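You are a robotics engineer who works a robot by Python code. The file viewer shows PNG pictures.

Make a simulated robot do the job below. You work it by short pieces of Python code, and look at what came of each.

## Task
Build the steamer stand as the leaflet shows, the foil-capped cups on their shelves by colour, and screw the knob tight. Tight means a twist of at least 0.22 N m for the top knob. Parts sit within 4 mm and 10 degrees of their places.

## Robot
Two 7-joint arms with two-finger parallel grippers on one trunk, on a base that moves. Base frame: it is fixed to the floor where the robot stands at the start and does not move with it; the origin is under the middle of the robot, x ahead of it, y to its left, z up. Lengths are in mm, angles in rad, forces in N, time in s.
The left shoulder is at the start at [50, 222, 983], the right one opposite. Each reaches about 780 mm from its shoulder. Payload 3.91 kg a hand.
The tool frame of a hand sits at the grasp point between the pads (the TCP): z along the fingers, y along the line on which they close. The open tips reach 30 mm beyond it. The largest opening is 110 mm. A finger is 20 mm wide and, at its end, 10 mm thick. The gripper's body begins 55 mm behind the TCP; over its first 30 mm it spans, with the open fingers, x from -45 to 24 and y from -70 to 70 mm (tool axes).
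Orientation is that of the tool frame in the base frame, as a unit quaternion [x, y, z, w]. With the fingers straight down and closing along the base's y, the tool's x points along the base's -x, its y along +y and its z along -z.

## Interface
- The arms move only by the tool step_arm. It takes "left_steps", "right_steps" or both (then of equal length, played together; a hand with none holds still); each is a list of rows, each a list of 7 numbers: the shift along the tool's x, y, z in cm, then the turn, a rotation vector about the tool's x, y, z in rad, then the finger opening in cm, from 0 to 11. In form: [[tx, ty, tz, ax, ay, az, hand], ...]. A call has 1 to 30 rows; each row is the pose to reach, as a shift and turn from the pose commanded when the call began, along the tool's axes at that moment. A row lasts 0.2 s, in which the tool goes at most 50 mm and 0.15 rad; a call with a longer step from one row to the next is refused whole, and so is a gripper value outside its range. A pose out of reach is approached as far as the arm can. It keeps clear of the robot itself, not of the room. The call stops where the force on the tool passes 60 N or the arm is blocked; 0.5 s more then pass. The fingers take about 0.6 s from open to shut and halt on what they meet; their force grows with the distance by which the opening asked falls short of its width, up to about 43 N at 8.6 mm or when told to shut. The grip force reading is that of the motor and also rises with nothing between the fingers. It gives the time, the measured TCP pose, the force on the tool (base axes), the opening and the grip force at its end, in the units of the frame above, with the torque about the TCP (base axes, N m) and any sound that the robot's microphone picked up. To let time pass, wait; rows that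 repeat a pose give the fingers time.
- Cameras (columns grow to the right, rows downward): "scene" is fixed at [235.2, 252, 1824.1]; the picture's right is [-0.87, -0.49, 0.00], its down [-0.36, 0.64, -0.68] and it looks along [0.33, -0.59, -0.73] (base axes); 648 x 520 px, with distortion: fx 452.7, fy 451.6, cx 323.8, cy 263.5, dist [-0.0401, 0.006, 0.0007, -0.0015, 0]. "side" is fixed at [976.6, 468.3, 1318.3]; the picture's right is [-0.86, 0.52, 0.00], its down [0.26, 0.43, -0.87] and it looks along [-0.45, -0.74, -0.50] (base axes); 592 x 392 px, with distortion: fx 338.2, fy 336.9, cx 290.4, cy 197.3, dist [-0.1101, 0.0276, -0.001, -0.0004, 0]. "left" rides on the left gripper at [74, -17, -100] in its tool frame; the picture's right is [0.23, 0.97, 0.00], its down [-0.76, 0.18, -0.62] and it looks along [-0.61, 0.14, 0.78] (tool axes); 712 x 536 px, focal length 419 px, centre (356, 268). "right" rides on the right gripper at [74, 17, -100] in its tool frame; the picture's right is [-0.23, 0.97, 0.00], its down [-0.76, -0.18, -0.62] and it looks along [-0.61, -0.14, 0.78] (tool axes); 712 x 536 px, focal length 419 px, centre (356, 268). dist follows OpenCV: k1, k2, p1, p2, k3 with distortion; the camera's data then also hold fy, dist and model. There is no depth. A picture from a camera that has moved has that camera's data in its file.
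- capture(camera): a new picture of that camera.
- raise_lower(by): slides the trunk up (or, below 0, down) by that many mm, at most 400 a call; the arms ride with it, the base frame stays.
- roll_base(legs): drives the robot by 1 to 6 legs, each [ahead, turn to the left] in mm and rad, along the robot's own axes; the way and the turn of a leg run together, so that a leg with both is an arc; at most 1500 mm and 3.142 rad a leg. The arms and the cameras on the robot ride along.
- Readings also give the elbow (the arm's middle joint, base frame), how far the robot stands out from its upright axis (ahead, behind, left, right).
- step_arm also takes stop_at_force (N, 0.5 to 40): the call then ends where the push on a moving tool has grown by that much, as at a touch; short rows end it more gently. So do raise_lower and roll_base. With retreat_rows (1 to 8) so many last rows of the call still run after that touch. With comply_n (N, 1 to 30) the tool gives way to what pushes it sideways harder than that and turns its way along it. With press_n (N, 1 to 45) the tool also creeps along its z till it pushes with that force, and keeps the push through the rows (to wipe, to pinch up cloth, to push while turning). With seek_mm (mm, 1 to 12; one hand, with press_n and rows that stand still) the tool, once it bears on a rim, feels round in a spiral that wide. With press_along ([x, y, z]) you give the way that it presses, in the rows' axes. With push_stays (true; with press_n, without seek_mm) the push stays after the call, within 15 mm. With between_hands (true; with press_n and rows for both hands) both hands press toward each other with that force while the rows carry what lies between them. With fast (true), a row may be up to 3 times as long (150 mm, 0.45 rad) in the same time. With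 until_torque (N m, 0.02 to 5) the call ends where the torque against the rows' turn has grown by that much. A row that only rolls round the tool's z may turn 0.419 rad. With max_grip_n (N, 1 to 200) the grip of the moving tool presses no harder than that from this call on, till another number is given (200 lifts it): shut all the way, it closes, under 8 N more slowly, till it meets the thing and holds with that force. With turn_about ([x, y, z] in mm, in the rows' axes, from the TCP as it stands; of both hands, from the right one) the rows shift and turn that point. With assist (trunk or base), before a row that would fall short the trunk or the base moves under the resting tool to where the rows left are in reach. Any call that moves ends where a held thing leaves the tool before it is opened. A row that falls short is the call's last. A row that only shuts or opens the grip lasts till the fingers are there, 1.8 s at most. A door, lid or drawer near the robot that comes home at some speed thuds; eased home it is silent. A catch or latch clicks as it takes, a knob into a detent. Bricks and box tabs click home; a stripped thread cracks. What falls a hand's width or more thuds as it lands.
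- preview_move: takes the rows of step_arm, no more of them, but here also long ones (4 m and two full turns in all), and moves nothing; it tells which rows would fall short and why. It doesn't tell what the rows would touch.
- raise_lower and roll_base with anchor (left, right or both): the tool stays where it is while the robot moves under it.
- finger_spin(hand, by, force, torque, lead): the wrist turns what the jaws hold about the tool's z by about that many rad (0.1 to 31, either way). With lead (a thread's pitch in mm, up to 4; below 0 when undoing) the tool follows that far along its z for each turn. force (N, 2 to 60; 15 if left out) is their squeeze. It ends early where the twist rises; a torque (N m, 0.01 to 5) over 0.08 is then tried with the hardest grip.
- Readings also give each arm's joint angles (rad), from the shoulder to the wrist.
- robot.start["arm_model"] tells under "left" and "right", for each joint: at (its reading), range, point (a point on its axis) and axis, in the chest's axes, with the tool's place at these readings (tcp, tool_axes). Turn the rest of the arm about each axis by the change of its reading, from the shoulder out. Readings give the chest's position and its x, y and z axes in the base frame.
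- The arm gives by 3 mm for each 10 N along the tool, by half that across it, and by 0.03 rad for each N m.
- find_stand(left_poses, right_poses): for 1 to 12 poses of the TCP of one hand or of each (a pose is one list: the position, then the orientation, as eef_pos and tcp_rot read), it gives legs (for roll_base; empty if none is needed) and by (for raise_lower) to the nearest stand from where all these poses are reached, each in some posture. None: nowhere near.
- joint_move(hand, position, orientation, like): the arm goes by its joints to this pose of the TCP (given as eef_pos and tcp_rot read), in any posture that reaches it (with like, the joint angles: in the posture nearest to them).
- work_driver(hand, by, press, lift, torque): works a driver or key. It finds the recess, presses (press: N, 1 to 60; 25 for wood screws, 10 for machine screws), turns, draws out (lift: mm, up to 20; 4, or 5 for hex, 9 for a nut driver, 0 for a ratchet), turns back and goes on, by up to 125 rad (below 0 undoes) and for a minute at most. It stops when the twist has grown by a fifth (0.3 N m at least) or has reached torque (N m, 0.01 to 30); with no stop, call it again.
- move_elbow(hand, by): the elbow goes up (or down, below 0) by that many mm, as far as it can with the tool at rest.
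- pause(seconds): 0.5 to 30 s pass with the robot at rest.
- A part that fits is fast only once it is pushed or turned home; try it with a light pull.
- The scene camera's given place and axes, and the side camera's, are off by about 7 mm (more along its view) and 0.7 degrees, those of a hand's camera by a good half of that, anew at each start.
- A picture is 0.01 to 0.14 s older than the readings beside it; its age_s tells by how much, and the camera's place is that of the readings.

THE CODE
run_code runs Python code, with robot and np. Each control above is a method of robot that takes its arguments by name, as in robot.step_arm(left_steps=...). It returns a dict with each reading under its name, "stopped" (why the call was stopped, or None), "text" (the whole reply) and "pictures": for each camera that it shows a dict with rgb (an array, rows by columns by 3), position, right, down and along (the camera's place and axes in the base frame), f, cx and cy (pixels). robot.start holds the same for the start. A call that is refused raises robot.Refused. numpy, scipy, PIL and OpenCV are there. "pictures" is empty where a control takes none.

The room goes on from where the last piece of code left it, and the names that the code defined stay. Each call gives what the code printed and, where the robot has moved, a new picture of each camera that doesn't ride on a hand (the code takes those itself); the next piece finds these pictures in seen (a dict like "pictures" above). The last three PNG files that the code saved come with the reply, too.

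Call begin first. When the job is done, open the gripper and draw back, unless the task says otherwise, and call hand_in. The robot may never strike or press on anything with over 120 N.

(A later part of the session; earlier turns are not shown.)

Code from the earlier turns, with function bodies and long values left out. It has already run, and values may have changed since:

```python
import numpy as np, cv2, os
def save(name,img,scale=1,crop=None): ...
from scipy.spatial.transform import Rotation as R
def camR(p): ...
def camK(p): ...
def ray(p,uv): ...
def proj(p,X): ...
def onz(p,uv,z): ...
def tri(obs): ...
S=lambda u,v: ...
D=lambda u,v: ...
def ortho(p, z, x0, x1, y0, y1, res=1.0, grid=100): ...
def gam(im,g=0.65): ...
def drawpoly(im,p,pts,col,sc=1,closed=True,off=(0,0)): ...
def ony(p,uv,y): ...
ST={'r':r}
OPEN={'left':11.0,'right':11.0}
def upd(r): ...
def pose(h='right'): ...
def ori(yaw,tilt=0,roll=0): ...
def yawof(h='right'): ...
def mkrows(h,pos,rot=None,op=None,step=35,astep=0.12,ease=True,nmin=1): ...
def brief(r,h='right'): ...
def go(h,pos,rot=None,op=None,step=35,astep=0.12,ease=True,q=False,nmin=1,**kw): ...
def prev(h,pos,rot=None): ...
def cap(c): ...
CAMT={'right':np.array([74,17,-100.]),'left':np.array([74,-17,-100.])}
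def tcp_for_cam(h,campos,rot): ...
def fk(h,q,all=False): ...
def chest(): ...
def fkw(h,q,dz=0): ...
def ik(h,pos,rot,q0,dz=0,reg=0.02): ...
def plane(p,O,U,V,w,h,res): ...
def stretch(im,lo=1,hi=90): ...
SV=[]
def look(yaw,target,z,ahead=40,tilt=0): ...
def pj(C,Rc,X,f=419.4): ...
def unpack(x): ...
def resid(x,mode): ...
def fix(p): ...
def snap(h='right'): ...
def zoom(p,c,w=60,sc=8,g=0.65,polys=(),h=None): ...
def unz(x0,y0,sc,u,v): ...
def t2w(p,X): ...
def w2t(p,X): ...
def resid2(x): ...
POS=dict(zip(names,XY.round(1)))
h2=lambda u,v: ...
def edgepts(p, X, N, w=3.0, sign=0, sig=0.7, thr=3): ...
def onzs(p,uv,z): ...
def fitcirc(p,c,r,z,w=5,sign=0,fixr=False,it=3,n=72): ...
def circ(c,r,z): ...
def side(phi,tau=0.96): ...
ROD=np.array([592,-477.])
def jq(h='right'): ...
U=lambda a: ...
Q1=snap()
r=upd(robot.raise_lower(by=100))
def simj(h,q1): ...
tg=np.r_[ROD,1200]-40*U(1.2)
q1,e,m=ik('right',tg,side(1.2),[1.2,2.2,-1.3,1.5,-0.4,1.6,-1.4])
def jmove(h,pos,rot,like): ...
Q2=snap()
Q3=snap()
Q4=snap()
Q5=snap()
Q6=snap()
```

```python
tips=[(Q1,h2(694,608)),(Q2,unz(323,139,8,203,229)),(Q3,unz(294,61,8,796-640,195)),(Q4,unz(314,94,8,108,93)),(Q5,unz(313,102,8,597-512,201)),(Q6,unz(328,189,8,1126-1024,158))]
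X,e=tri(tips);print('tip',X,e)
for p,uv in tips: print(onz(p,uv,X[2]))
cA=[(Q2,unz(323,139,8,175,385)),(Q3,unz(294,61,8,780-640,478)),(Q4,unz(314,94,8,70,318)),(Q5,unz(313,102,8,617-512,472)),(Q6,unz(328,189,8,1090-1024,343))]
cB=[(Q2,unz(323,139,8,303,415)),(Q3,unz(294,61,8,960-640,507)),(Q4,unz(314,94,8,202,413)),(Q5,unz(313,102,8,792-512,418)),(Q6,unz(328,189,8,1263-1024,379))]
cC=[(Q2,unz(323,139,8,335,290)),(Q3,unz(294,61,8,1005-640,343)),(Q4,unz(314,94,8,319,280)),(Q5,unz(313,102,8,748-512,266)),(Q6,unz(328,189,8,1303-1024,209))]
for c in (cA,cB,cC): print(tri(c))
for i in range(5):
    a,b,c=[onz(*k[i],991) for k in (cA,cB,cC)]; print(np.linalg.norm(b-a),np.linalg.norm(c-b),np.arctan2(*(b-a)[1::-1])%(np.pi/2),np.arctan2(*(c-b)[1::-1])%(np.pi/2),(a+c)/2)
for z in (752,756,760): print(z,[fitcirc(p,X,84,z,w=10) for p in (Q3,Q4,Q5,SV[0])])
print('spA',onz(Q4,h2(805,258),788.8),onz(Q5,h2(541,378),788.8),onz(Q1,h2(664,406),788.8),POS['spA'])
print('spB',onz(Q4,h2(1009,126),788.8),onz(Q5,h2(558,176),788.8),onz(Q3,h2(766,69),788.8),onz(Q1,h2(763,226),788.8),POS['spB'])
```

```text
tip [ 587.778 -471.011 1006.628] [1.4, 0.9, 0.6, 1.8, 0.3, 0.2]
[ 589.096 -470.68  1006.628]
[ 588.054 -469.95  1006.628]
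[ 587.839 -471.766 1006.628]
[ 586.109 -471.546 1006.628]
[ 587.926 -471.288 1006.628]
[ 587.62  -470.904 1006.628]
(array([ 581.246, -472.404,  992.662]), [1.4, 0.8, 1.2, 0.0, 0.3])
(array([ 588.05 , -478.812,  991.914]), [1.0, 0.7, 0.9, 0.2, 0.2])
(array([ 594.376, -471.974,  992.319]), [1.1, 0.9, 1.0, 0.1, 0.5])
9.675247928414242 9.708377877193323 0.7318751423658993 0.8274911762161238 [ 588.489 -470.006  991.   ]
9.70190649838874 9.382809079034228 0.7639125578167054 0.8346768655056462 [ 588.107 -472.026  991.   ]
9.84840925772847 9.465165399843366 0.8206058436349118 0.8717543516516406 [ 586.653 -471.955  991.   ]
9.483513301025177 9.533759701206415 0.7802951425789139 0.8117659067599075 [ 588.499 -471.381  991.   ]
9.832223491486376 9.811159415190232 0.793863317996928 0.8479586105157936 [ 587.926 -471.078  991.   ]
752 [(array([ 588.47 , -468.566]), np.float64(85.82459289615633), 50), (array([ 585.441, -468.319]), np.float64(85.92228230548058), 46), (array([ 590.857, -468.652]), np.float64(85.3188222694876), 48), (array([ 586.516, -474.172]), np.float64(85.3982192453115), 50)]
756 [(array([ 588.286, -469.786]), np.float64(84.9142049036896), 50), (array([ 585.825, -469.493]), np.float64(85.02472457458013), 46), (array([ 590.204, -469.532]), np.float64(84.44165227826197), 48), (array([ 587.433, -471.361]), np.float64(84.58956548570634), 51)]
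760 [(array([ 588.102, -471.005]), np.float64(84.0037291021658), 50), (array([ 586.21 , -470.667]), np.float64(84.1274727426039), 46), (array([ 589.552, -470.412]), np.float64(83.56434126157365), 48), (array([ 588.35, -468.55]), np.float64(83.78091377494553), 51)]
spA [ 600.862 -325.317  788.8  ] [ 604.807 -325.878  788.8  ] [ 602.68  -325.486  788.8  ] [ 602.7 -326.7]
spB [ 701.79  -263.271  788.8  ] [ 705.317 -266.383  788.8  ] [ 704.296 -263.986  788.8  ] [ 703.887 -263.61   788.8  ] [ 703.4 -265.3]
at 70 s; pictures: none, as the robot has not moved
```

```python
ROD=np.array([587.8,-471.1]); RODZ=1006.6; RODYAW=0.81
TAU=0.96
def tcp_for(pt,rot,s=15): return np.array(pt,float)-rot.apply([0,0,s])
def ikpath(h,wps,q=None,n=4,dz=0,show=True):
    q=np.array(ST['r'][h+'_joint angles']) if q is None else np.array(q); p0,r0=pose(h)
    for p1,r1 in wps:
        for t in np.linspace(0,1,n+1)[1:]:
            q,e,m=ik(h,p0+(np.array(p1)-p0)*t,r0*R.from_rotvec((r0.inv()*r1).as_rotvec()*t),q,dz)
        print(np.round(p1),q,round(e,1),round(m,2),'elbow',fkw(h,q,dz)[2][3].round()); p0,r0=np.array(p1,float),r1
    return q
def prevpath(h,wps):
    p00,r00=pose(h); p0,r0=p00,r00; rows=[]
    for p1,r1 in wps:
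        n=max(1,int(np.ceil(max(np.linalg.norm(np.array(p1)-p0)/120,(r0.inv()*r1).magnitude()/0.5))))
        for t in np.linspace(0,1,n+1)[1:]:
            pp=p0+(np.array(p1)-p0)*t; rr=r0*R.from_rotvec((r0.inv()*r1).as_rotvec()*t)
            rows.append([*map(float,r00.inv().apply(pp-p00)/10),*map(float,(r00.inv()*rr).as_rotvec()),OPEN[h]])
        p0,r0=np.array(p1,float),r1
    print(len(rows),robot.preview_move(**{h+'_steps':rows})['text'])
for phi in (0.2,0.4):
    g=tcp_for(np.r_[POS['spA'],776],side(phi))
    wps=[([583,-500,1080],side(1.2)),([610,-340,1080],side(0.9)),(g+[0,0,200],side(phi)),(g+[0,0,100],side(phi)),(g,side(phi))]
    ikpath('right',wps); prevpath('right',wps)
```

```text
[ 583 -500 1080] [ 1.141  2.281 -1.522  1.482 -0.308  1.517 -1.836] 0.0 0.28 elbow [ 286. -498. 1254.]
[ 610 -340 1080] [ 1.563  2.444 -1.527  2.247 -0.786  0.944 -0.992] 0.0 0.12 elbow [ 226. -486. 1181.]
[ 591. -329.  985.] [ 0.041  2.314 -1.464  2.513 -1.284 -0.906 -0.205] 26.9 0.0 elbow [ 431. -439. 1365.]
[ 591. -329.  885.] [-0.033  1.884 -1.421  2.412 -1.003 -1.061 -0.625] 0.0 0.1 elbow [ 461. -488. 1251.]
[ 591. -329.  785.] [-0.133  1.531 -1.335  2.092 -1.034 -1.057 -0.667] 0.0 0.42 elbow [ 459. -497. 1147.]
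7 right hand would fall short: row 5, 6 (row 5: joint 2, 4 at its end (1 is at the shoulder); short by 41.0 mm and 0.279 rad; another posture of the arm reaches the last pose; with assist the robot looks for a place from which the rows are in reach)
[ 583 -500 1080] [ 1.141  2.281 -1.522  1.482 -0.308  1.517 -1.836] 0.0 0.28 elbow [ 286. -498. 1254.]
[ 610 -340 1080] [ 1.563  2.444 -1.527  2.247 -0.786  0.944 -0.992] 0.0 0.12 elbow [ 226. -486. 1181.]
[ 591. -331.  985.] [ 0.182  2.362 -1.522  2.513 -1.452 -0.755 -0.193] 4.2 0.0 elbow [ 401. -440. 1373.]
[ 591. -331.  885.] [-0.044  1.94  -1.43   2.325 -1.265 -0.933 -0.485] 0.0 0.19 elbow [ 461. -484. 1267.]
[ 591. -331.  785.] [-0.125  1.583 -1.356  2.019 -1.269 -0.927 -0.55 ] 0.0 0.49 elbow [ 461. -497. 1162.]
7 right hand would fall short: row 5 (row 5: joint 4 at its end (1 is at the shoulder); short by 11.0 mm and 0.052 rad; another posture of the arm reaches the last pose; with assist the robot looks for a place from which the rows are in reach)
at 70 s; pictures: scene, side
```

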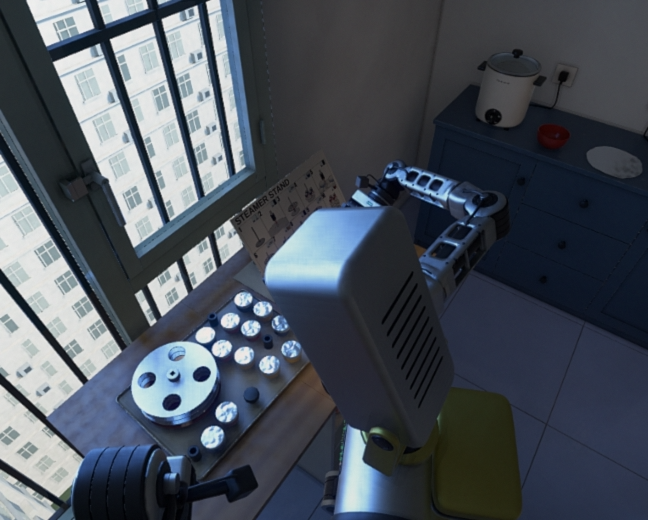

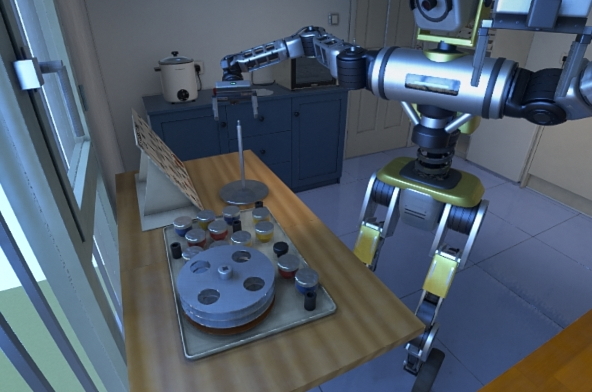

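```python
_chest=chest
def withbase(back,dz):
    def f():
        c,A=_chest(); return c-A[:,0]*back+[0,0,dz],A
    return f
for back,dz in [(130,0),(130,-80)]:
    chest=withbase(back,dz); print('back',back,dz,chest()[0]+chest()[1]@[50,-222,0])
    q=np.array([1.2,2.2,-1.5,1.5,-0.4,1.4,-1.8])
    for nm,pt,phi in [('rodtop',np.r_[ROD,1070],0.6),('rodlow',np.r_[ROD,790],0.6),('rodtop',np.r_[ROD,1070],0.6),('spA hi',np.r_[POS['spA'],1070],0.4),('spA mid',np.r_[POS['spA'],930],0.4),('spA',np.r_[POS['spA'],776],0.4),('mid',[720,-250,1000],0.5),('stack hi',[821,-43,950],0.6),('stack',[821,-43,838],0.6),('lid',[821,-43,770],0.6),('spD',[679,61,776],0.6),('spC',[879,-251,776],0.2)]:
        q,e,m=ik('right',tcp_for(pt,side(phi)),side(phi),q); print('  ',nm,q,round(e,1),round(m,2),fkw('right',q)[2][3].round())
chest=_chest
```

```text
back 130 0 [ 234.648 -263.078 1178.3  ]
   rodtop [ 1.412  2.244 -1.488  1.91  -0.78   0.761 -0.919] 0.0 0.32 [ 162. -551. 1207.]
   rodlow [ 0.101  1.622 -1.341  1.482  1.078  0.699 -2.803] 0.0 0.2 [ 342. -542. 1175.]
   rodtop [ 1.408  2.245 -1.487  1.91  -0.777  0.76  -0.921] 0.0 0.32 [ 162. -551. 1207.]
   spA hi [ 1.351  2.071 -1.381  2.401 -1.933  0.594  0.532] 0.0 0.11 [ 214. -559. 1209.]
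   spA mid [ 1.884  2.034 -2.324  2.279 -2.594  0.448  0.731] 0.1 0.23 [ 225. -557. 1128.]
   spA [ 1.76   1.683 -2.566  1.942 -2.862  0.178  1.159] 63.3 0.0 [ 319. -549. 1158.]
   mid [ 0.353  1.461 -0.496  2.001 -2.211  0.61   0.606] 0.0 0.51 [ 365. -529. 1145.]
   stack hi [ 1.185  0.737 -1.327  1.376 -2.362  0.633  0.646] 0.0 0.5 [ 503. -363. 1095.]
   stack [ 0.833  0.556 -1.001  1.134 -2.515  0.493  0.417] 0.0 0.35 [ 472. -328. 1010.]
   lid [ 0.731  0.394 -0.839  0.866 -2.445  0.341  0.116] 0.0 0.42 [ 454. -290.  978.]
   spD [ 0.211 -0.401  0.22   1.359 -2.862  0.627 -0.801] 24.8 0.0 [ 268. -131.  913.]
   spC [ 0.672  0.573 -0.596  0.765 -2.533  0.333  0.247] 0.1 0.33 [ 449. -347.  988.]
back 130 -80 [ 234.648 -263.078 1098.3  ]
   rodtop [ 1.679  2.176 -1.308  1.863 -1.016  1.103 -0.595] 0.0 0.39 [ 179. -556. 1087.]
   rodlow [ 1.066  1.901 -1.97   1.698  0.513  0.473 -2.36 ] 0.0 0.6 [ 265. -558. 1130.]
   rodtop [ 1.679  2.176 -1.308  1.863 -1.016  1.103 -0.595] 0.0 0.39 [ 179. -556. 1087.]
   spA hi [ 1.496  2.017 -1.138  2.343 -1.621  0.898  0.399] 0.0 0.17 [ 225. -561. 1115.]
   spA mid [ 1.461  2.032 -1.714  2.382 -2.268  0.498  0.681] 0.0 0.13 [ 222. -561. 1108.]
   spA [ 1.933  1.935 -2.566  2.121 -2.862  0.3    0.974] 17.3 0.0 [ 253. -557. 1049.]
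   mid [ 0.876  1.519 -0.788  2.022 -1.964  0.775  0.495] 0.0 0.49 [ 366. -531. 1090.]
   stack hi [ 1.414  0.782 -1.431  1.444 -2.19   0.731  0.632] 0.0 0.67 [ 511. -370. 1066.]
   stack [ 1.082  0.702 -1.253  1.325 -2.422  0.596  0.618] 0.0 0.44 [ 497. -356.  991.]
   lid [ 0.866  0.583 -1.042  1.169 -2.509  0.511  0.459] 0.0 0.35 [ 477. -334.  939.]
   spD [ 1.538  0.382 -2.205  1.605 -2.862  0.801  1.873] 10.4 0.0 [ 532. -257. 1077.]
   spC [ 0.833  0.835 -0.986  1.087 -2.55   0.48   0.687] 0.0 0.31 [ 461. -404.  964.]
at 70 s; pictures: none, as the robot has not moved
```

```python
phi=0.45
g=tcp_for(np.r_[POS['spA'],776],side(phi))
wps=[([583,-500,1090],side(1.2)),([670,-290,1090],side(0.8)),([660,-285,950],side(phi)),(g+[0,0,80],side(phi)),(g,side(phi))]
ikpath('right',wps); prevpath('right',wps)
back=[(g+[0,0,80],side(phi)),([660,-285,950],side(phi)),([670,-290,1090],side(0.8)),([583,-500,1090],side(1.2))]
prevpath('right',wps+back)
```

```text
[ 583 -500 1090] [ 1.159  2.288 -1.492  1.48  -0.325  1.538 -1.799] 0.0 0.28 elbow [ 284. -498. 1252.]
[ 670 -290 1090] [ 1.462  2.205 -1.43   2.302 -1.032  0.688 -0.567] 0.0 0.21 elbow [ 294. -509. 1199.]
[ 660 -285  950] [ 0.378  2.045 -1.321  2.427 -0.835 -0.499 -0.767] 0.0 0.09 elbow [ 414. -489. 1290.]
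[ 592. -332.  865.] [-0.071  1.874 -1.41   2.248 -1.323 -0.915 -0.472] 0.0 0.27 elbow [ 464. -488. 1248.]
[ 592. -332.  785.] [-0.128  1.593 -1.353  1.999 -1.334 -0.899 -0.515] 0.0 0.51 elbow [ 462. -497. 1165.]
7 every row is in reach
13 every row is in reach
at 70 s; pictures: scene, side
```

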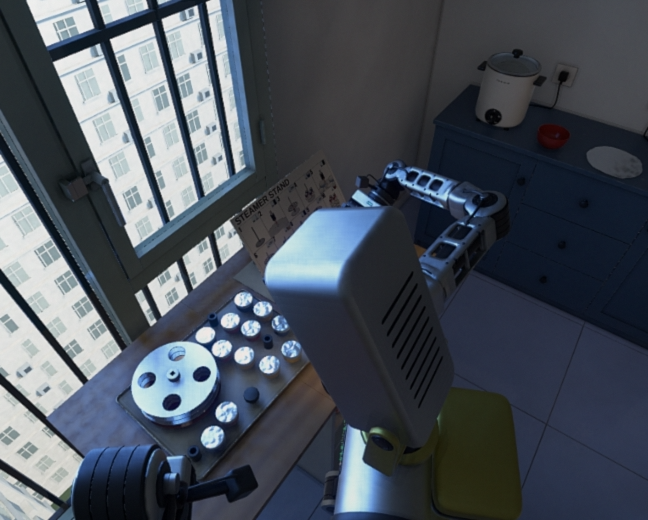

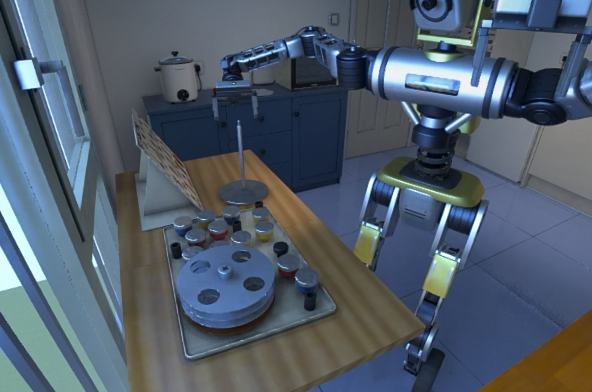

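```python
STAND=[(8,755,1007),(86,750,768)]   # (radius,z0,z1)
def cyl_d(P):
    P=np.atleast_2d(P); rr=np.linalg.norm(P[:,:2]-ROD,axis=1); d=[]
    for rad,z0,z1 in STAND:
        a=rr-rad; b=np.maximum(z0-P[:,2],P[:,2]-z1); d.append(np.where((a<0)&(b<0),np.maximum(a,b),np.hypot(np.maximum(a,0),np.maximum(b,0))))
    return np.min(d,0)
gx,gy,gz=np.meshgrid(np.linspace(-45,24,8),np.linspace(-70,70,15),np.linspace(-55,-120,8)); BODY=np.stack([gx.ravel(),gy.ravel(),gz.ravel()],1)
def clear(h='right',pos=None,rot=None,elbow=None):
    if pos is None: pos,rot=pose(h); elbow=ST['r'][h+'_elbow']
    pos=np.array(pos,float); W=pos+rot.apply([0,0,-190]); t=np.linspace(0,1,25)[:,None]
    out=dict(body=cyl_d(pos+rot.apply(BODY)).min(),cam=cyl_d(pos+rot.apply(CAMT[h]+t*[-50,0,-45])).min()-24,wrist=cyl_d(pos+rot.apply(np.array([0,0,-120])+t*[0,0,-70])).min()-52)
    if elbow is not None:
        E=np.array(elbow); c,A=chest(); Sh=c+A@[50,-222 if h=='right' else 222,0]
        out['fore']=cyl_d(W+(E-W)*t).min()-48; out['upper']=cyl_d(Sh+(E-Sh)*t).min()-58
    return {k:int(v) for k,v in out.items()}
def jq(h='right'): 
    r=ST['r']; print('  q',r[h+'_joint angles'],'elbow',r[h+'_elbow'],'cz',r['chest position'][2],clear(h))
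def run(h,wps,**kw):
    for p1,r1 in wps:
        r=go(h,p1,r1,**kw); jq(h)
        if r['stopped'] or 'out of reach' in r['text']: print('HALT'); return False
    return True
OPEN['right']=4.4
run('right',wps[:4])
A1=snap()
f=fitcirc(A1,POS['spA'],12.8,788.8,w=5);f2=fitcirc(A1,POS['spA'],7.5,788.8,w=3);print(f,f2)
save('a.png',zoom(A1,(356,180),356,2,h=180,polys=[(circ(POS['spA'],12.8,788.8),(255,0,0))]))
```

```text
t=70.8 right p=[ 581.3 -500.6 1090.1] yaw=-1.943 z=[ 0.296  0.765 -0.572] F=[-0.2 -0.6 -0.2] T=[ 0.    0.01 -0.02] gap=43.8 g=0.0 stop=None
   > right joints allow a turn about the tool's z of: [5.934, -1.745]
  q [1.251, 2.29, -1.497, 1.487, -0.389, 1.559, -1.738] elbow [277.4, -500.1, 1235.8] cz 1178.3 {'body': 120, 'cam': 187, 'wrist': 141, 'fore': 213, 'upper': 290}
t=73.0 right p=[ 670.9 -291.2 1089.4] yaw=-2.338 z=[ 0.569  0.589 -0.574] F=[ 0.   0.  -0.4] T=[ 0.01  0.02 -0.02] gap=43.8 g=0.0 stop=None
   > right joints allow a turn about the tool's z of: [5.236, -2.443]
  q [0.932, 2.29, -1.19, 2.306, -0.48, 0.431, -1.051] elbow [306.9, -491.0, 1293.1] cz 1178.3 {'body': 125, 'cam': 180, 'wrist': 130, 'fore': 153, 'upper': 297}
t=74.6 right p=[ 660.1 -286.1  947.1] yaw=-2.693 z=[ 0.74   0.356 -0.57 ] F=[0.8 0.1 0.5] T=[-0.02  0.02 -0.03] gap=43.8 g=0.1 stop=None
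   > right joints allow a turn about the tool's z of: [6.109, -2.793]
  q [0.789, 2.014, -1.627, 2.424, -0.621, -0.389, -1.086] elbow [380.7, -507.5, 1256.9] cz 1178.4 {'body': 60, 'cam': 100, 'wrist': 79, 'fore': 88, 'upper': 252}
t=76.3 right p=[ 594.2 -328.7  867.3] yaw=-2.691 z=[ 0.736  0.356 -0.575] F=[-0.3 -0.1  0.6] T=[0.02 0.03 0.01] gap=43.8 g=0.1 stop=None
   > right joints allow a turn about the tool's z of: [6.283, -2.443]
  q [1.042, 1.974, -2.264, 2.253, -1.372, -0.534, -0.632] elbow [365.0, -514.3, 1225.7] cz 1182.9 {'body': 47, 'cam': 76, 'wrist': 69, 'fore': 96, 'upper': 243}
(array([ 603.63, -326.49]), np.float64(12.904749214122479), 65) (array([ 603.905, -326.451]), np.float64(7.698850365186785), 70)
at 76 s; pictures: scene, side, a.png
```

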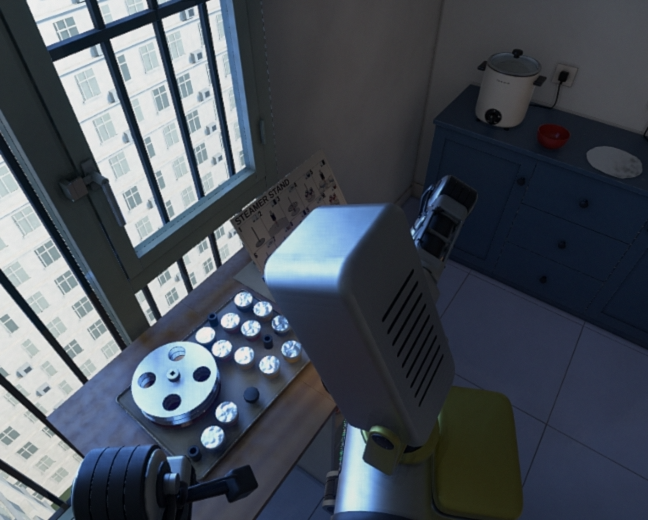

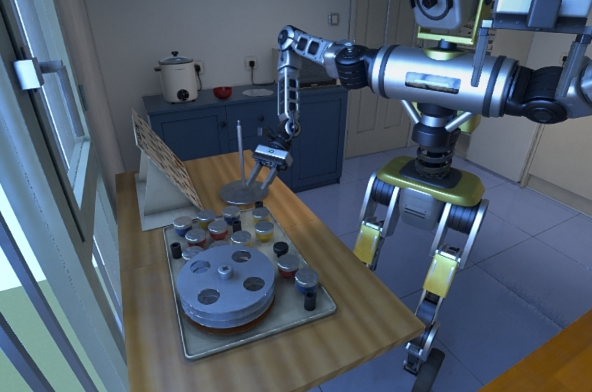

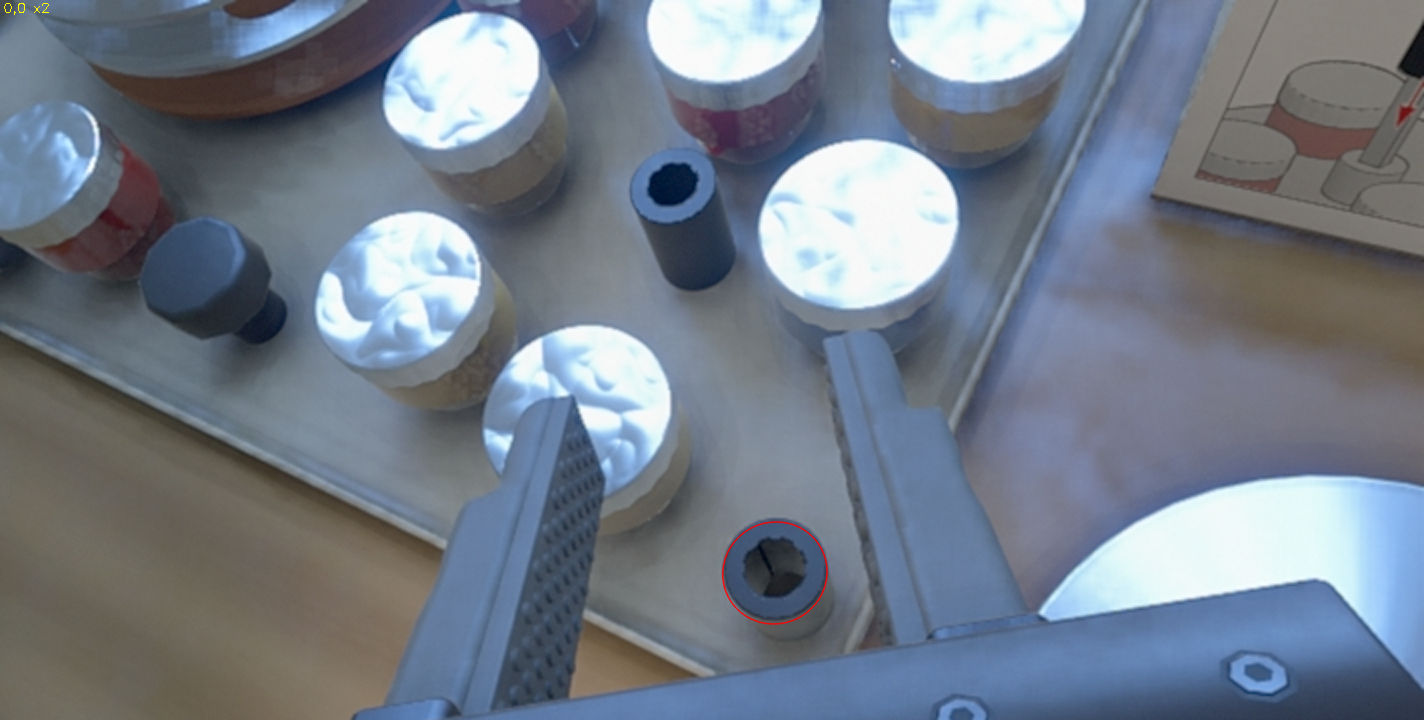

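```python
def grip(h,op,n=None,rows=1):
    OPEN[h]=op; kw={} if n is None else dict(max_grip_n=n)
    r=upd(robot.step_arm(**{h+'_steps':[[0,0,0,0,0,0,float(op)]]*rows},**kw)); brief(r,h); return r
OPEN['right']=3.9
g=tcp_for([603.3,-326.6,776],side(phi))
go('right',g+[0,0,35],side(phi)); jq()
go('right',g,side(phi),step=5,ease=False,stop_at_force=5); jq()
A2=snap()
f=fitcirc(A2,POS['spA'],12.8,788.8,w=5);f2=fitcirc(A2,POS['spA'],7.5,788.8,w=3);print(f,f2, w2t(A2,np.r_[f[0],776]))
save('a.png',zoom(A2,(356,180),356,2,h=180,polys=[(circ(f[0],12.8,788.8),(255,0,0)),(circ(f[0],12.8,753.5),(0,255,0))]))
```

```text
t=77.5 right p=[ 588.5 -329.6  820.2] yaw=-2.692 z=[ 0.738  0.355 -0.574] F=[ 0.1  0.3 -0.3] T=[-0.02  0.    0.  ] gap=38.9 g=0.2 stop=None
   > right joints allow a turn about the tool's z of: [3.491, -2.443]
  q [0.86, 1.73, -2.264, 2.11, -1.363, -0.787, -0.569] elbow [430.1, -510.8, 1195.0] cz 1184.4 {'body': 47, 'cam': 78, 'wrist': 72, 'fore': 94, 'upper': 185}
t=79.4 right p=[ 591.5 -335.3  786. ] yaw=-2.690 z=[ 0.739  0.358 -0.571] F=[-0.6 -0.4  2.4] T=[-0.04 -0.07  0.  ] gap=38.8 g=0.0 stop=None
   > right joints allow a turn about the tool's z of: [3.491, -2.443]
  q [0.827, 1.583, -2.302, 1.981, -1.346, -0.89, -0.515] elbow [459.5, -499.7, 1168.4] cz 1184.4 {'body': 12, 'cam': 71, 'wrist': 43, 'fore': 79, 'upper': 145}
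(array([ 603.267, -326.952]), np.float64(12.518848414273924), 69) (array([ 603.049, -326.974]), np.float64(7.593412069541301), 70) [-0.907 -1.931 17.297]
at 79 s; pictures: scene, side, a.png
```

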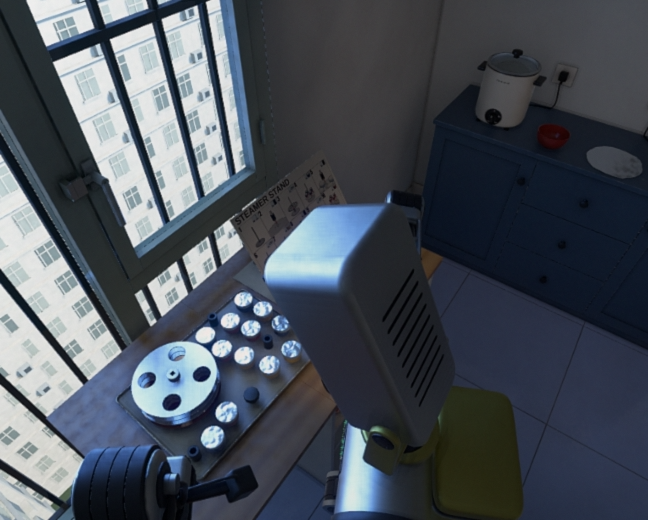

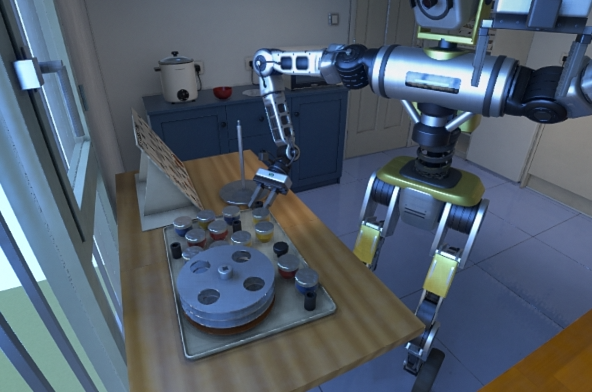

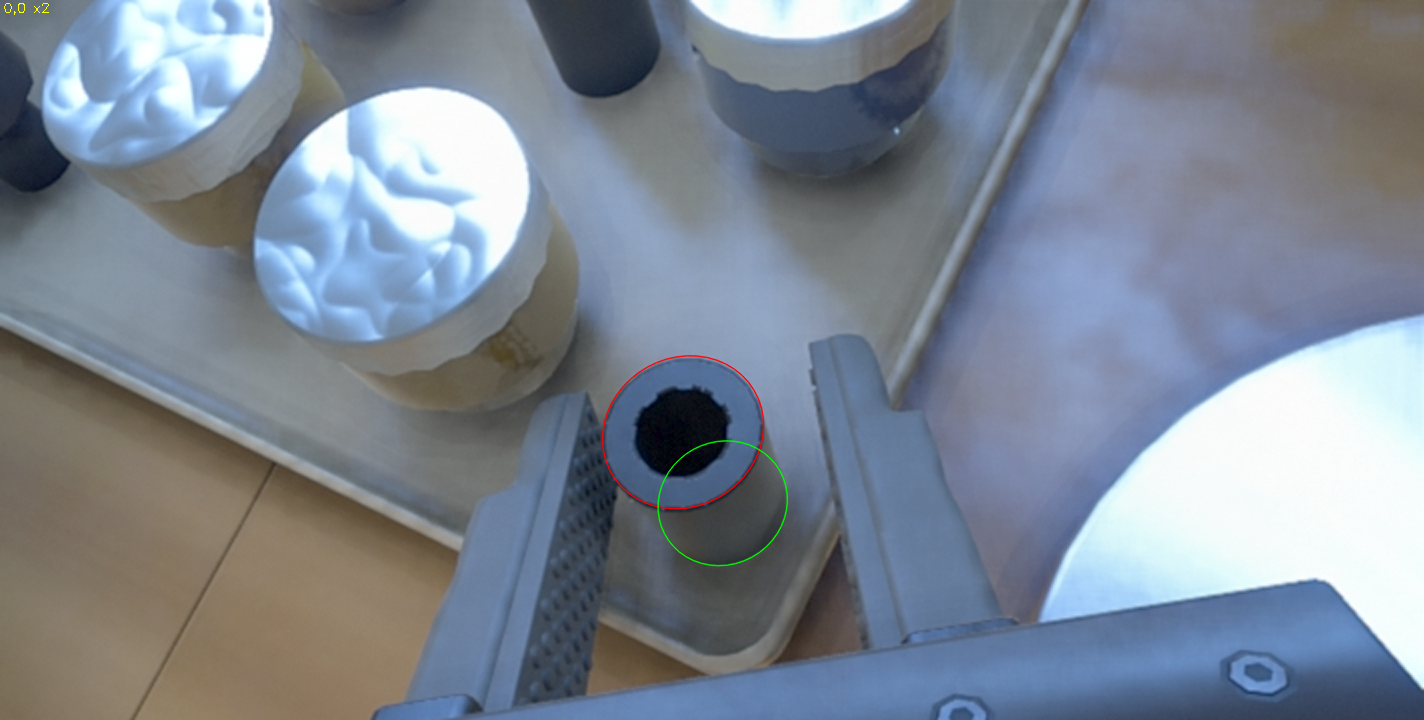

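```python
def rel(h,d,dyaw=0,about=None,**kw):
    p0,r0=pose(h); Rz=R.from_euler('z',dyaw); p1=p0+np.array(d,float)
    if about is not None: a=np.r_[about[:2],p0[2]]; p1=a+Rz.apply(p0-a)+np.array(d,float)
    return go(h,p1,Rz*r0,**kw)
rel('right',pose()[1].apply([0,-1.9,0])+[0,0,3]+1.0*U(phi))
grip('right',0,n=25)
A3=snap()
rel('right',[0,0,15],step=5,ease=False); rel('right',[0,0,60],step=20)
A4=snap()
def inhand(p,c,r,z,w=5):
    f=fitcirc(p,c,r,z,w=w); return f
f=fitcirc(A3,POS['spA'],12.6,788.8,w=5);f2=fitcirc(A3,POS['spA'],7.5,788.8,w=3);print(f,f2)
TOPt=w2t(A3,np.r_[(f[0]+f2[0])/2,788.8]);print(TOPt)
c=t2w(A4,TOPt); print(c,fitcirc(A4,c,12.6,c[2]),fitcirc(A4,c,7.5,c[2],w=3))
save('a.png',np.hstack([zoom(p,(356,230),70,5,polys=[(circ(t2w(p,TOPt),12.6,t2w(p,TOPt)[2]),(255,0,0)),(circ(t2w(p,TOPt),12.6,t2w(p,TOPt)[2]-35.3),(0,255,0))]) for p in (A3,A4)]))
```

```text
t=80.1 right p=[ 591.8 -331.5  787. ] yaw=-2.692 z=[ 0.737  0.356 -0.574] F=[-0.1 -0.1  0.3] T=[-0.01  0.01 -0.03] gap=38.9 g=0.0 stop=None
   > right joints allow a turn about the tool's z of: [3.491, -2.443]
t=80.8 right p=[ 591.7 -331.6  787.2] yaw=-2.692 z=[ 0.737  0.356 -0.574] F=[-0.4 -0.3  0.1] T=[-0.02  0.03  0.  ] gap=24.8 g=17.2 stop=None
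   > right joints allow a turn about the tool's z of: [3.491, -2.443]
t=81.8 right p=[ 592.5 -332.2  802.1] yaw=-2.692 z=[ 0.738  0.355 -0.574] F=[-0.6 -0.2  0.3] T=[0.02 0.   0.04] gap=24.9 g=24.9 stop=None
   > right joints allow a turn about the tool's z of: [3.491, -2.443]
t=83.1 right p=[ 594.  -330.5  865. ] yaw=-2.694 z=[ 0.738  0.354 -0.574] F=[-0.6  0.  -0.7] T=[-0.03  0.   -0.04] gap=24.9 g=24.7 stop=None
   > right joints allow a turn about the tool's z of: [6.283, -2.443]
(array([ 603.135, -327.109]), np.float64(12.591881627467894), 62) (array([ 602.911, -327.051]), np.float64(7.600838545763862), 69)
[ 7.756 -0.093 10.458]
[ 605.142 -325.346  865.337] (array([ 605.254, -325.409]), np.float64(12.594341136824779), 59) (array([ 605.077, -325.355]), np.float64(7.679430892848612), 70)
at 83 s; pictures: scene, side, a.png
```

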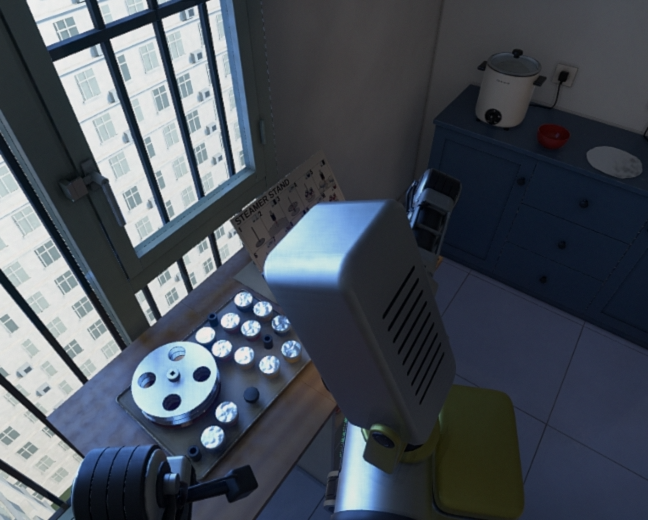

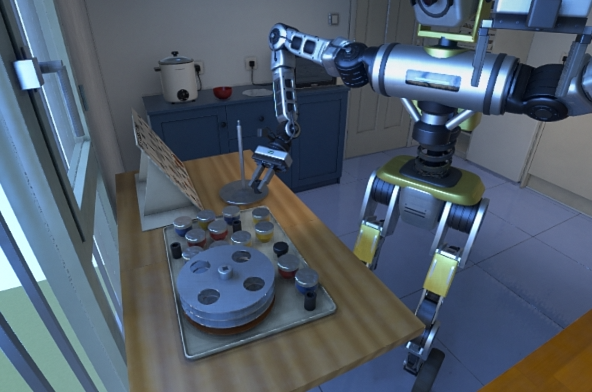

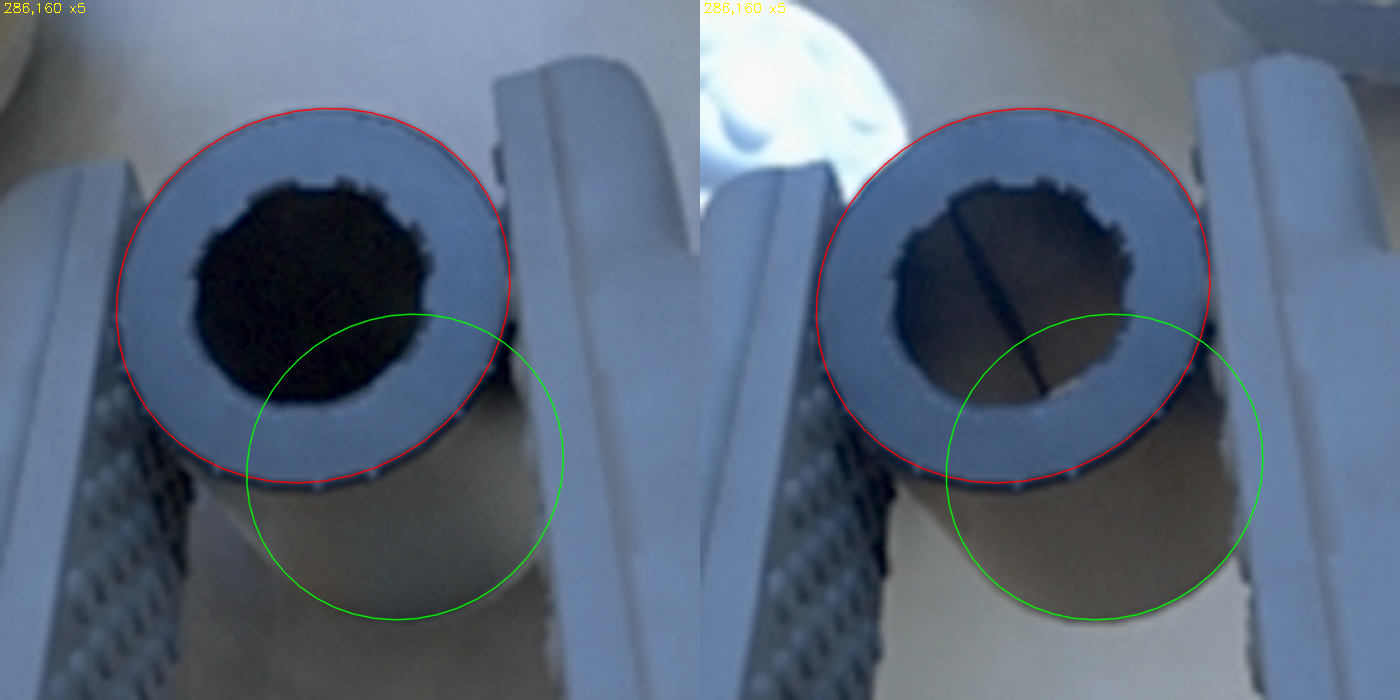

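```python
ok=run('right',[([660,-285,950],side(phi)),([670,-290,1100],side(0.8)),([583,-500,1100],side(1.2))])
def place_pose(ptool,target,rot): return np.array(target,float)-rot.apply(ptool)
if ok:
    go('right',place_pose(TOPt,np.r_[ROD,RODZ+35.3+6]-55*U(1.2),side(1.2)),side(1.2)); jq()
    B1=snap()
def sq(c,a,yaw,z): return np.array([np.r_[c[:2],z]+a/2*np.sqrt(2)*U(yaw+np.pi/4+k*np.pi/2) for k in range(4)])
def rodpolys(c=None,yaw=None):
    c=ROD if c is None else c; yaw=RODYAW if yaw is None else yaw
    return [(circ(c,3.15,RODZ),(255,0,0)),(sq(c,9.4,yaw,RODZ-14.3),(0,255,0)),(sq(c,10,yaw,767),(0,255,0))]
save('a.png',zoom(B1,proj(B1,np.r_[ROD,RODZ])[0]+[10,50],90,6,polys=rodpolys()))
print(fitcirc(B1,ROD,3.15,RODZ,w=4))
```

```text
t=84.8 right p=[ 658.3 -287.2  947. ] yaw=-2.693 z=[ 0.74   0.356 -0.57 ] F=[ 1.  -1.5  0.5] T=[ 0.01 -0.01  0.02] gap=24.7 g=24.9 stop=None
   > right joints allow a turn about the tool's z of: [6.283, -2.793]
  q [0.737, 1.991, -1.625, 2.405, -0.724, -0.421, -0.993] elbow [387.5, -508.6, 1265.3] cz 1186.7 {'body': 59, 'cam': 99, 'wrist': 79, 'fore': 88, 'upper': 254}
t=86.5 right p=[ 671.9 -288.5 1102.8] yaw=-2.341 z=[ 0.572  0.59  -0.57 ] F=[ 0.9 -0.2 -0.6] T=[ 0.   -0.02  0.  ] gap=24.3 g=24.9 stop=None
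   > right joints allow a turn about the tool's z of: [5.236, -2.618]
  q [1.021, 2.272, -1.215, 2.306, -0.613, 0.468, -0.918] elbow [300.2, -495.5, 1287.4] cz 1188.3 {'body': 137, 'cam': 193, 'wrist': 142, 'fore': 166, 'upper': 300}
t=88.9 right p=[ 581.5 -500.7 1098.6] yaw=-1.937 z=[ 0.291  0.764 -0.577] F=[-0.7  0.7  0.3] T=[ 0.01 -0.01  0.01] gap=24.3 g=24.5 stop=None
   > right joints allow a turn about the tool's z of: [5.934, -1.745]
  q [1.347, 2.281, -1.497, 1.487, -0.466, 1.587, -1.681] elbow [278.4, -502.8, 1231.3] cz 1188.3 {'body': 126, 'cam': 195, 'wrist': 148, 'fore': 219, 'upper': 290}
t=90.0 right p=[ 564.2 -535.4 1047.2] yaw=-1.939 z=[ 0.293  0.764 -0.575] F=[-0.4 -0.7 -0.4] T=[ 0.01 -0.01  0.02] gap=24.3 g=24.7 stop=None
   > right joints allow a turn about the tool's z of: [5.934, -1.396]
  q [1.419, 2.244, -1.688, 1.332, -0.492, 1.625, -1.861] elbow [283.2, -506.5, 1214.3] cz 1188.3 {'body': 127, 'cam': 163, 'wrist': 140, 'fore': 212, 'upper': 282}
(array([ 587.137, -471.518]), np.float64(3.074899710990373), 65)
at 90 s; pictures: scene, side, a.png
```

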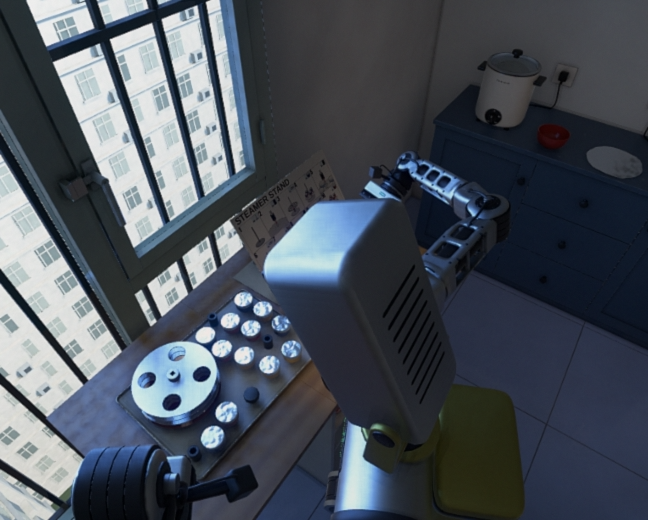

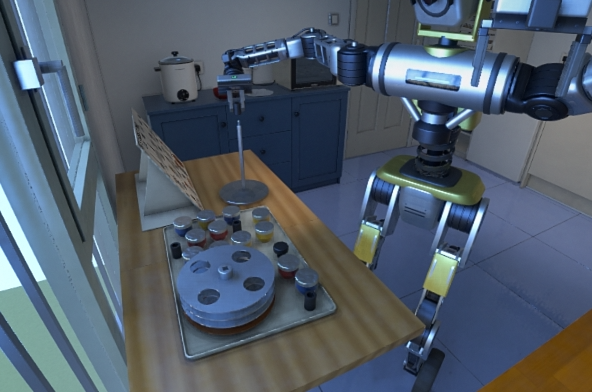

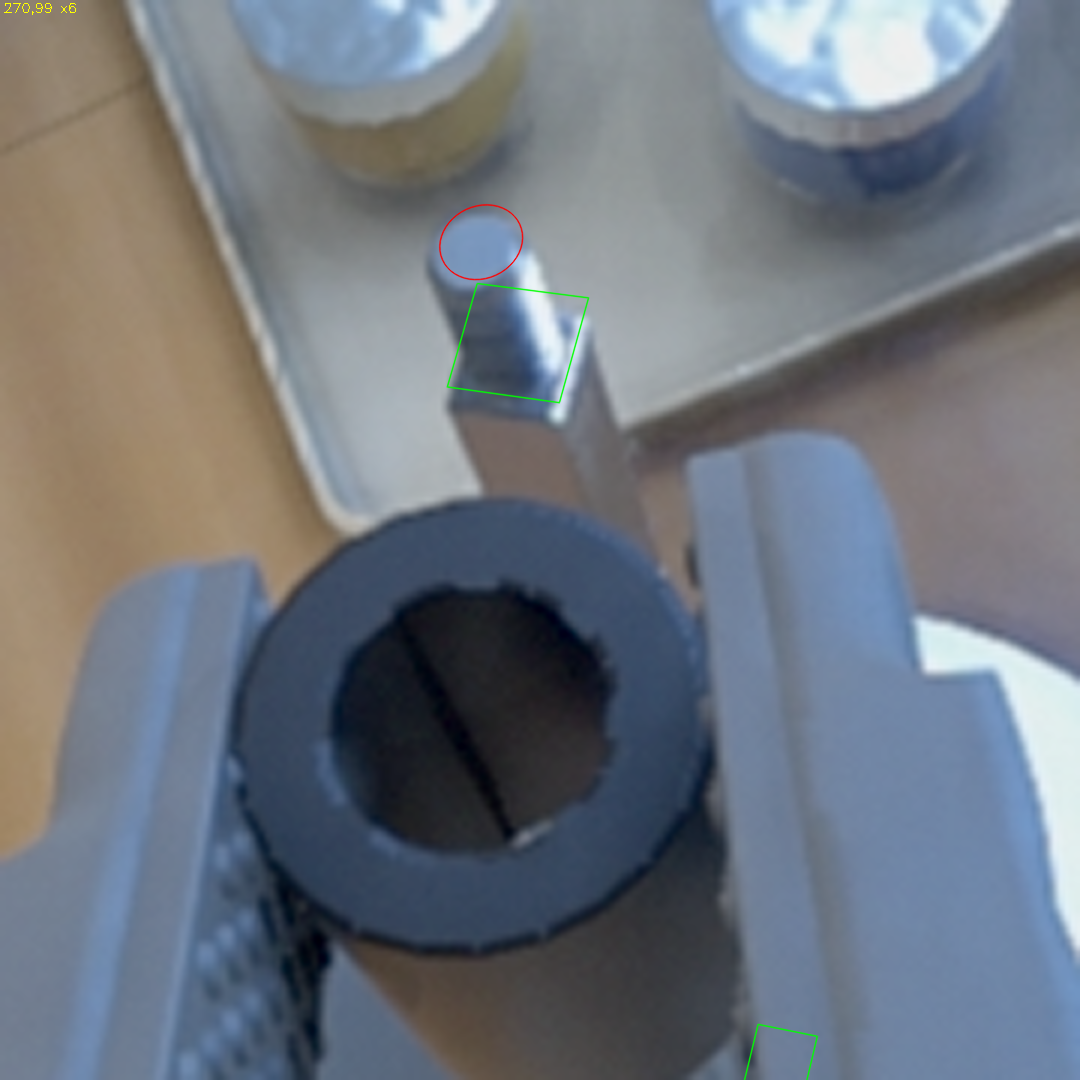

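```python
f=fitcirc(B1,ROD,3.15,RODZ,w=4)
c=t2w(B1,TOPt); d=np.r_[f[0]-c[:2],0]; print(d, c[2]-35.3)
rel('right',d,step=20)
B2=snap(); c=t2w(B2,TOPt); print(c)
r=rel('right',[0,0,-36],step=2,ease=False,stop_at_force=3)
B3=snap(); c=t2w(B3,TOPt); print(c,'bottom',c[2]-35.3)
def shank(c,yaw,z0,z1): 
    a=sq(c,10,yaw,z0);b=sq(c,10,yaw,z1); return [(np.array([a[k],b[k]]),(0,255,0)) for k in range(4)]
save('a.png',np.hstack([zoom(p,(366,260),70,5,h=80,polys=shank(t2w(p,TOPt),RODYAW,970,770)) for p in (B2,B3)]))
```

```text
[18.956 52.353  0.   ] 1012.7415639338515
t=91.3 right p=[ 583.  -482.6 1048.2] yaw=-1.939 z=[ 0.296  0.765 -0.572] F=[ 0.  -0.1  0.2] T=[ 0.01  0.01 -0.02] gap=24.3 g=25.2 stop=None
   > right joints allow a turn about the tool's z of: [5.934, -1.571]
[ 587.618 -470.494 1049.16 ]
t=95.5 right p=[ 582.8 -483.  1012. ] yaw=-1.936 z=[ 0.294  0.766 -0.571] F=[ 0.3 -0.8 -0.2] T=[-0.01 -0.01 -0.02] gap=24.3 g=24.8 stop=None
   > right joints allow a turn about the tool's z of: [5.934, -1.571]
[ 587.076 -471.41  1013.603] bottom 978.3027303137011
at 96 s; pictures: scene, side, a.png
```

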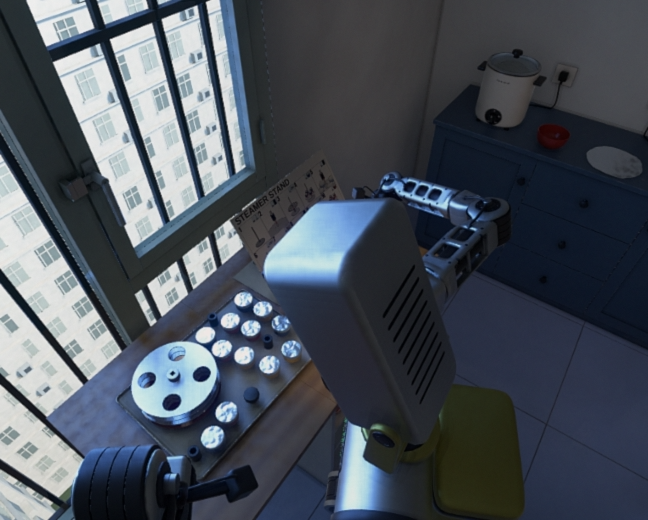

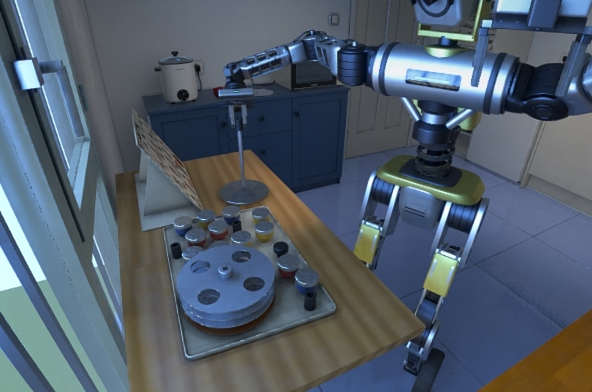

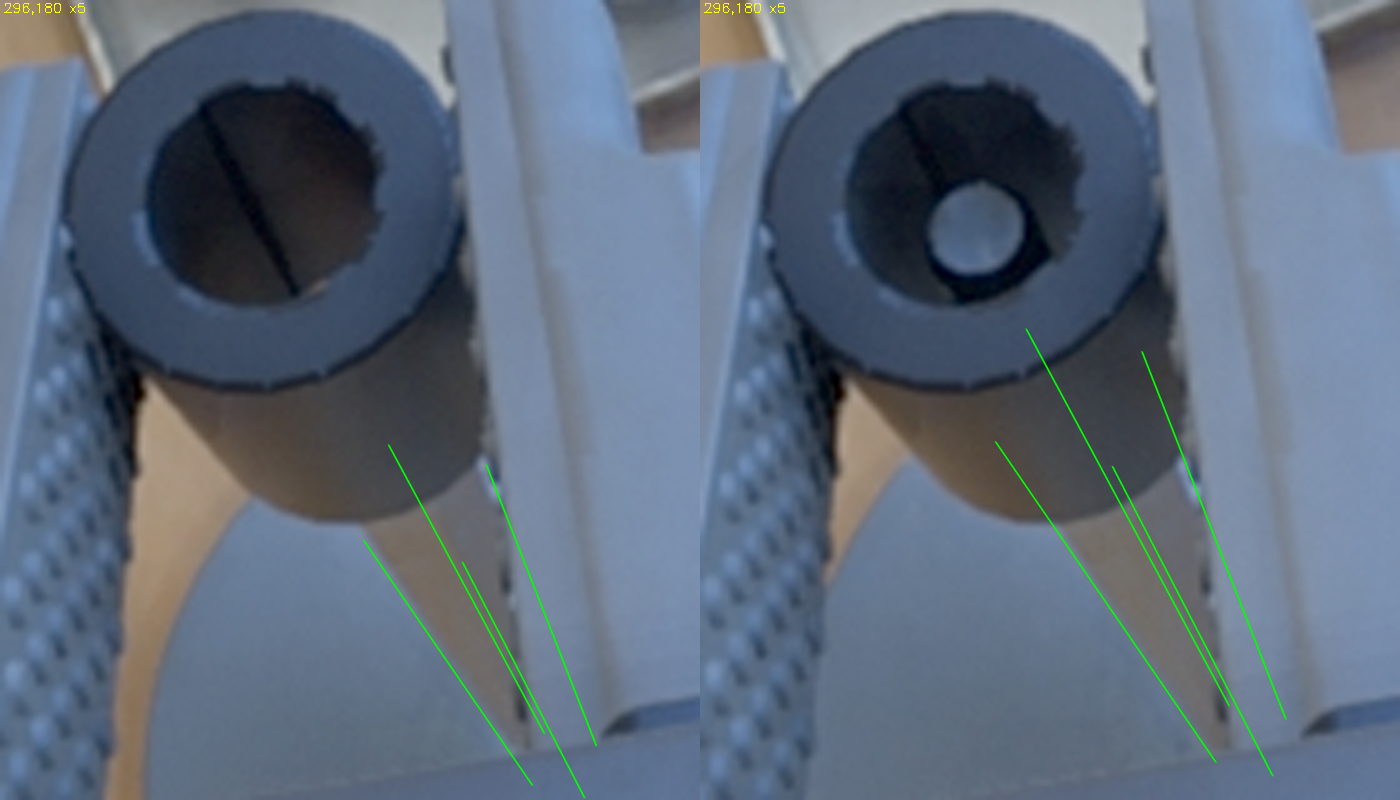

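```python
_brief=brief
def brief(r,h='right'):
    rot=R.from_quat(r[h+'_tcp_rot']).as_matrix()
    print(f"t={r['time_s']} {h[0]} p={np.array(r[h+'_eef_pos'])} yaw={np.arctan2(-rot[0,1],rot[1,1]):.3f} z={rot[:,2]} F={np.array(r[h+'_contact_force'])} T={np.array(r[h+'_wrist_torque'])} gap={r[h+'_finger_gap']} g={r[h+'_grasp_force']} stop={r['stopped']}")
    known=('time_s','left_','right_','trunk travel','robot x','stands out','chest','right joints allow','left joints allow')
    for l in r['text'].split('\n'):
        if not l.startswith(known) and l.strip(): print('   >',l)
def held(ptool,h='right'):
    p0,r0=pose(h); return p0+r0.apply(ptool)
for i in range(4):
    r=rel('right',[0,0,-46],step=5,ease=False,stop_at_force=3); print('   top',held(TOPt)); jq()
    if r['stopped'] or 'out of reach' in r['text']: break
B4=snap()
save('a.png',gam(B4['rgb'][:360]),2)
```

```text
t=97.9 r p=[ 582.9 -483.1  967.4] yaw=-1.940 z=[ 0.299  0.764 -0.572] F=[-0.6  0.4  0.5] T=[-0.01 -0.01  0.  ] gap=24.3 g=25.5 stop=None
   top [ 587.512 -470.93   967.784]
  q [1.508, 2.211, -1.948, 1.497, -0.496, 1.347, -1.936] elbow [289.1, -509.4, 1190.8] cz 1188.3 {'body': 38, 'cam': 67, 'wrist': 55, 'fore': 127, 'upper': 271}
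t=99.9 r p=[ 583.4 -483.1  941.5] yaw=-1.939 z=[ 0.296  0.765 -0.572] F=[ 0.1 -0.4  0.3] T=[ 0.   -0.01 -0.03] gap=24.3 g=24.7 stop=stopped in row 7 (right hand): the force on the tool changed by as much as was asked; the commanded pose now lies on the row's line, as far along as the tool got
   > stopped in row 7 (right hand): the force on the tool changed by as much as was asked; the commanded pose now lies on the row's line, as far along as the tool got
   top [ 587.998 -470.924  941.878]
  q [1.555, 2.183, -2.035, 1.459, -0.496, 1.325, -1.981] elbow [298.7, -511.9, 1178.1] cz 1186.0 {'body': 36, 'cam': 46, 'wrist': 51, 'fore': 118, 'upper': 261}
at 100 s; pictures: scene, side, a.png
```

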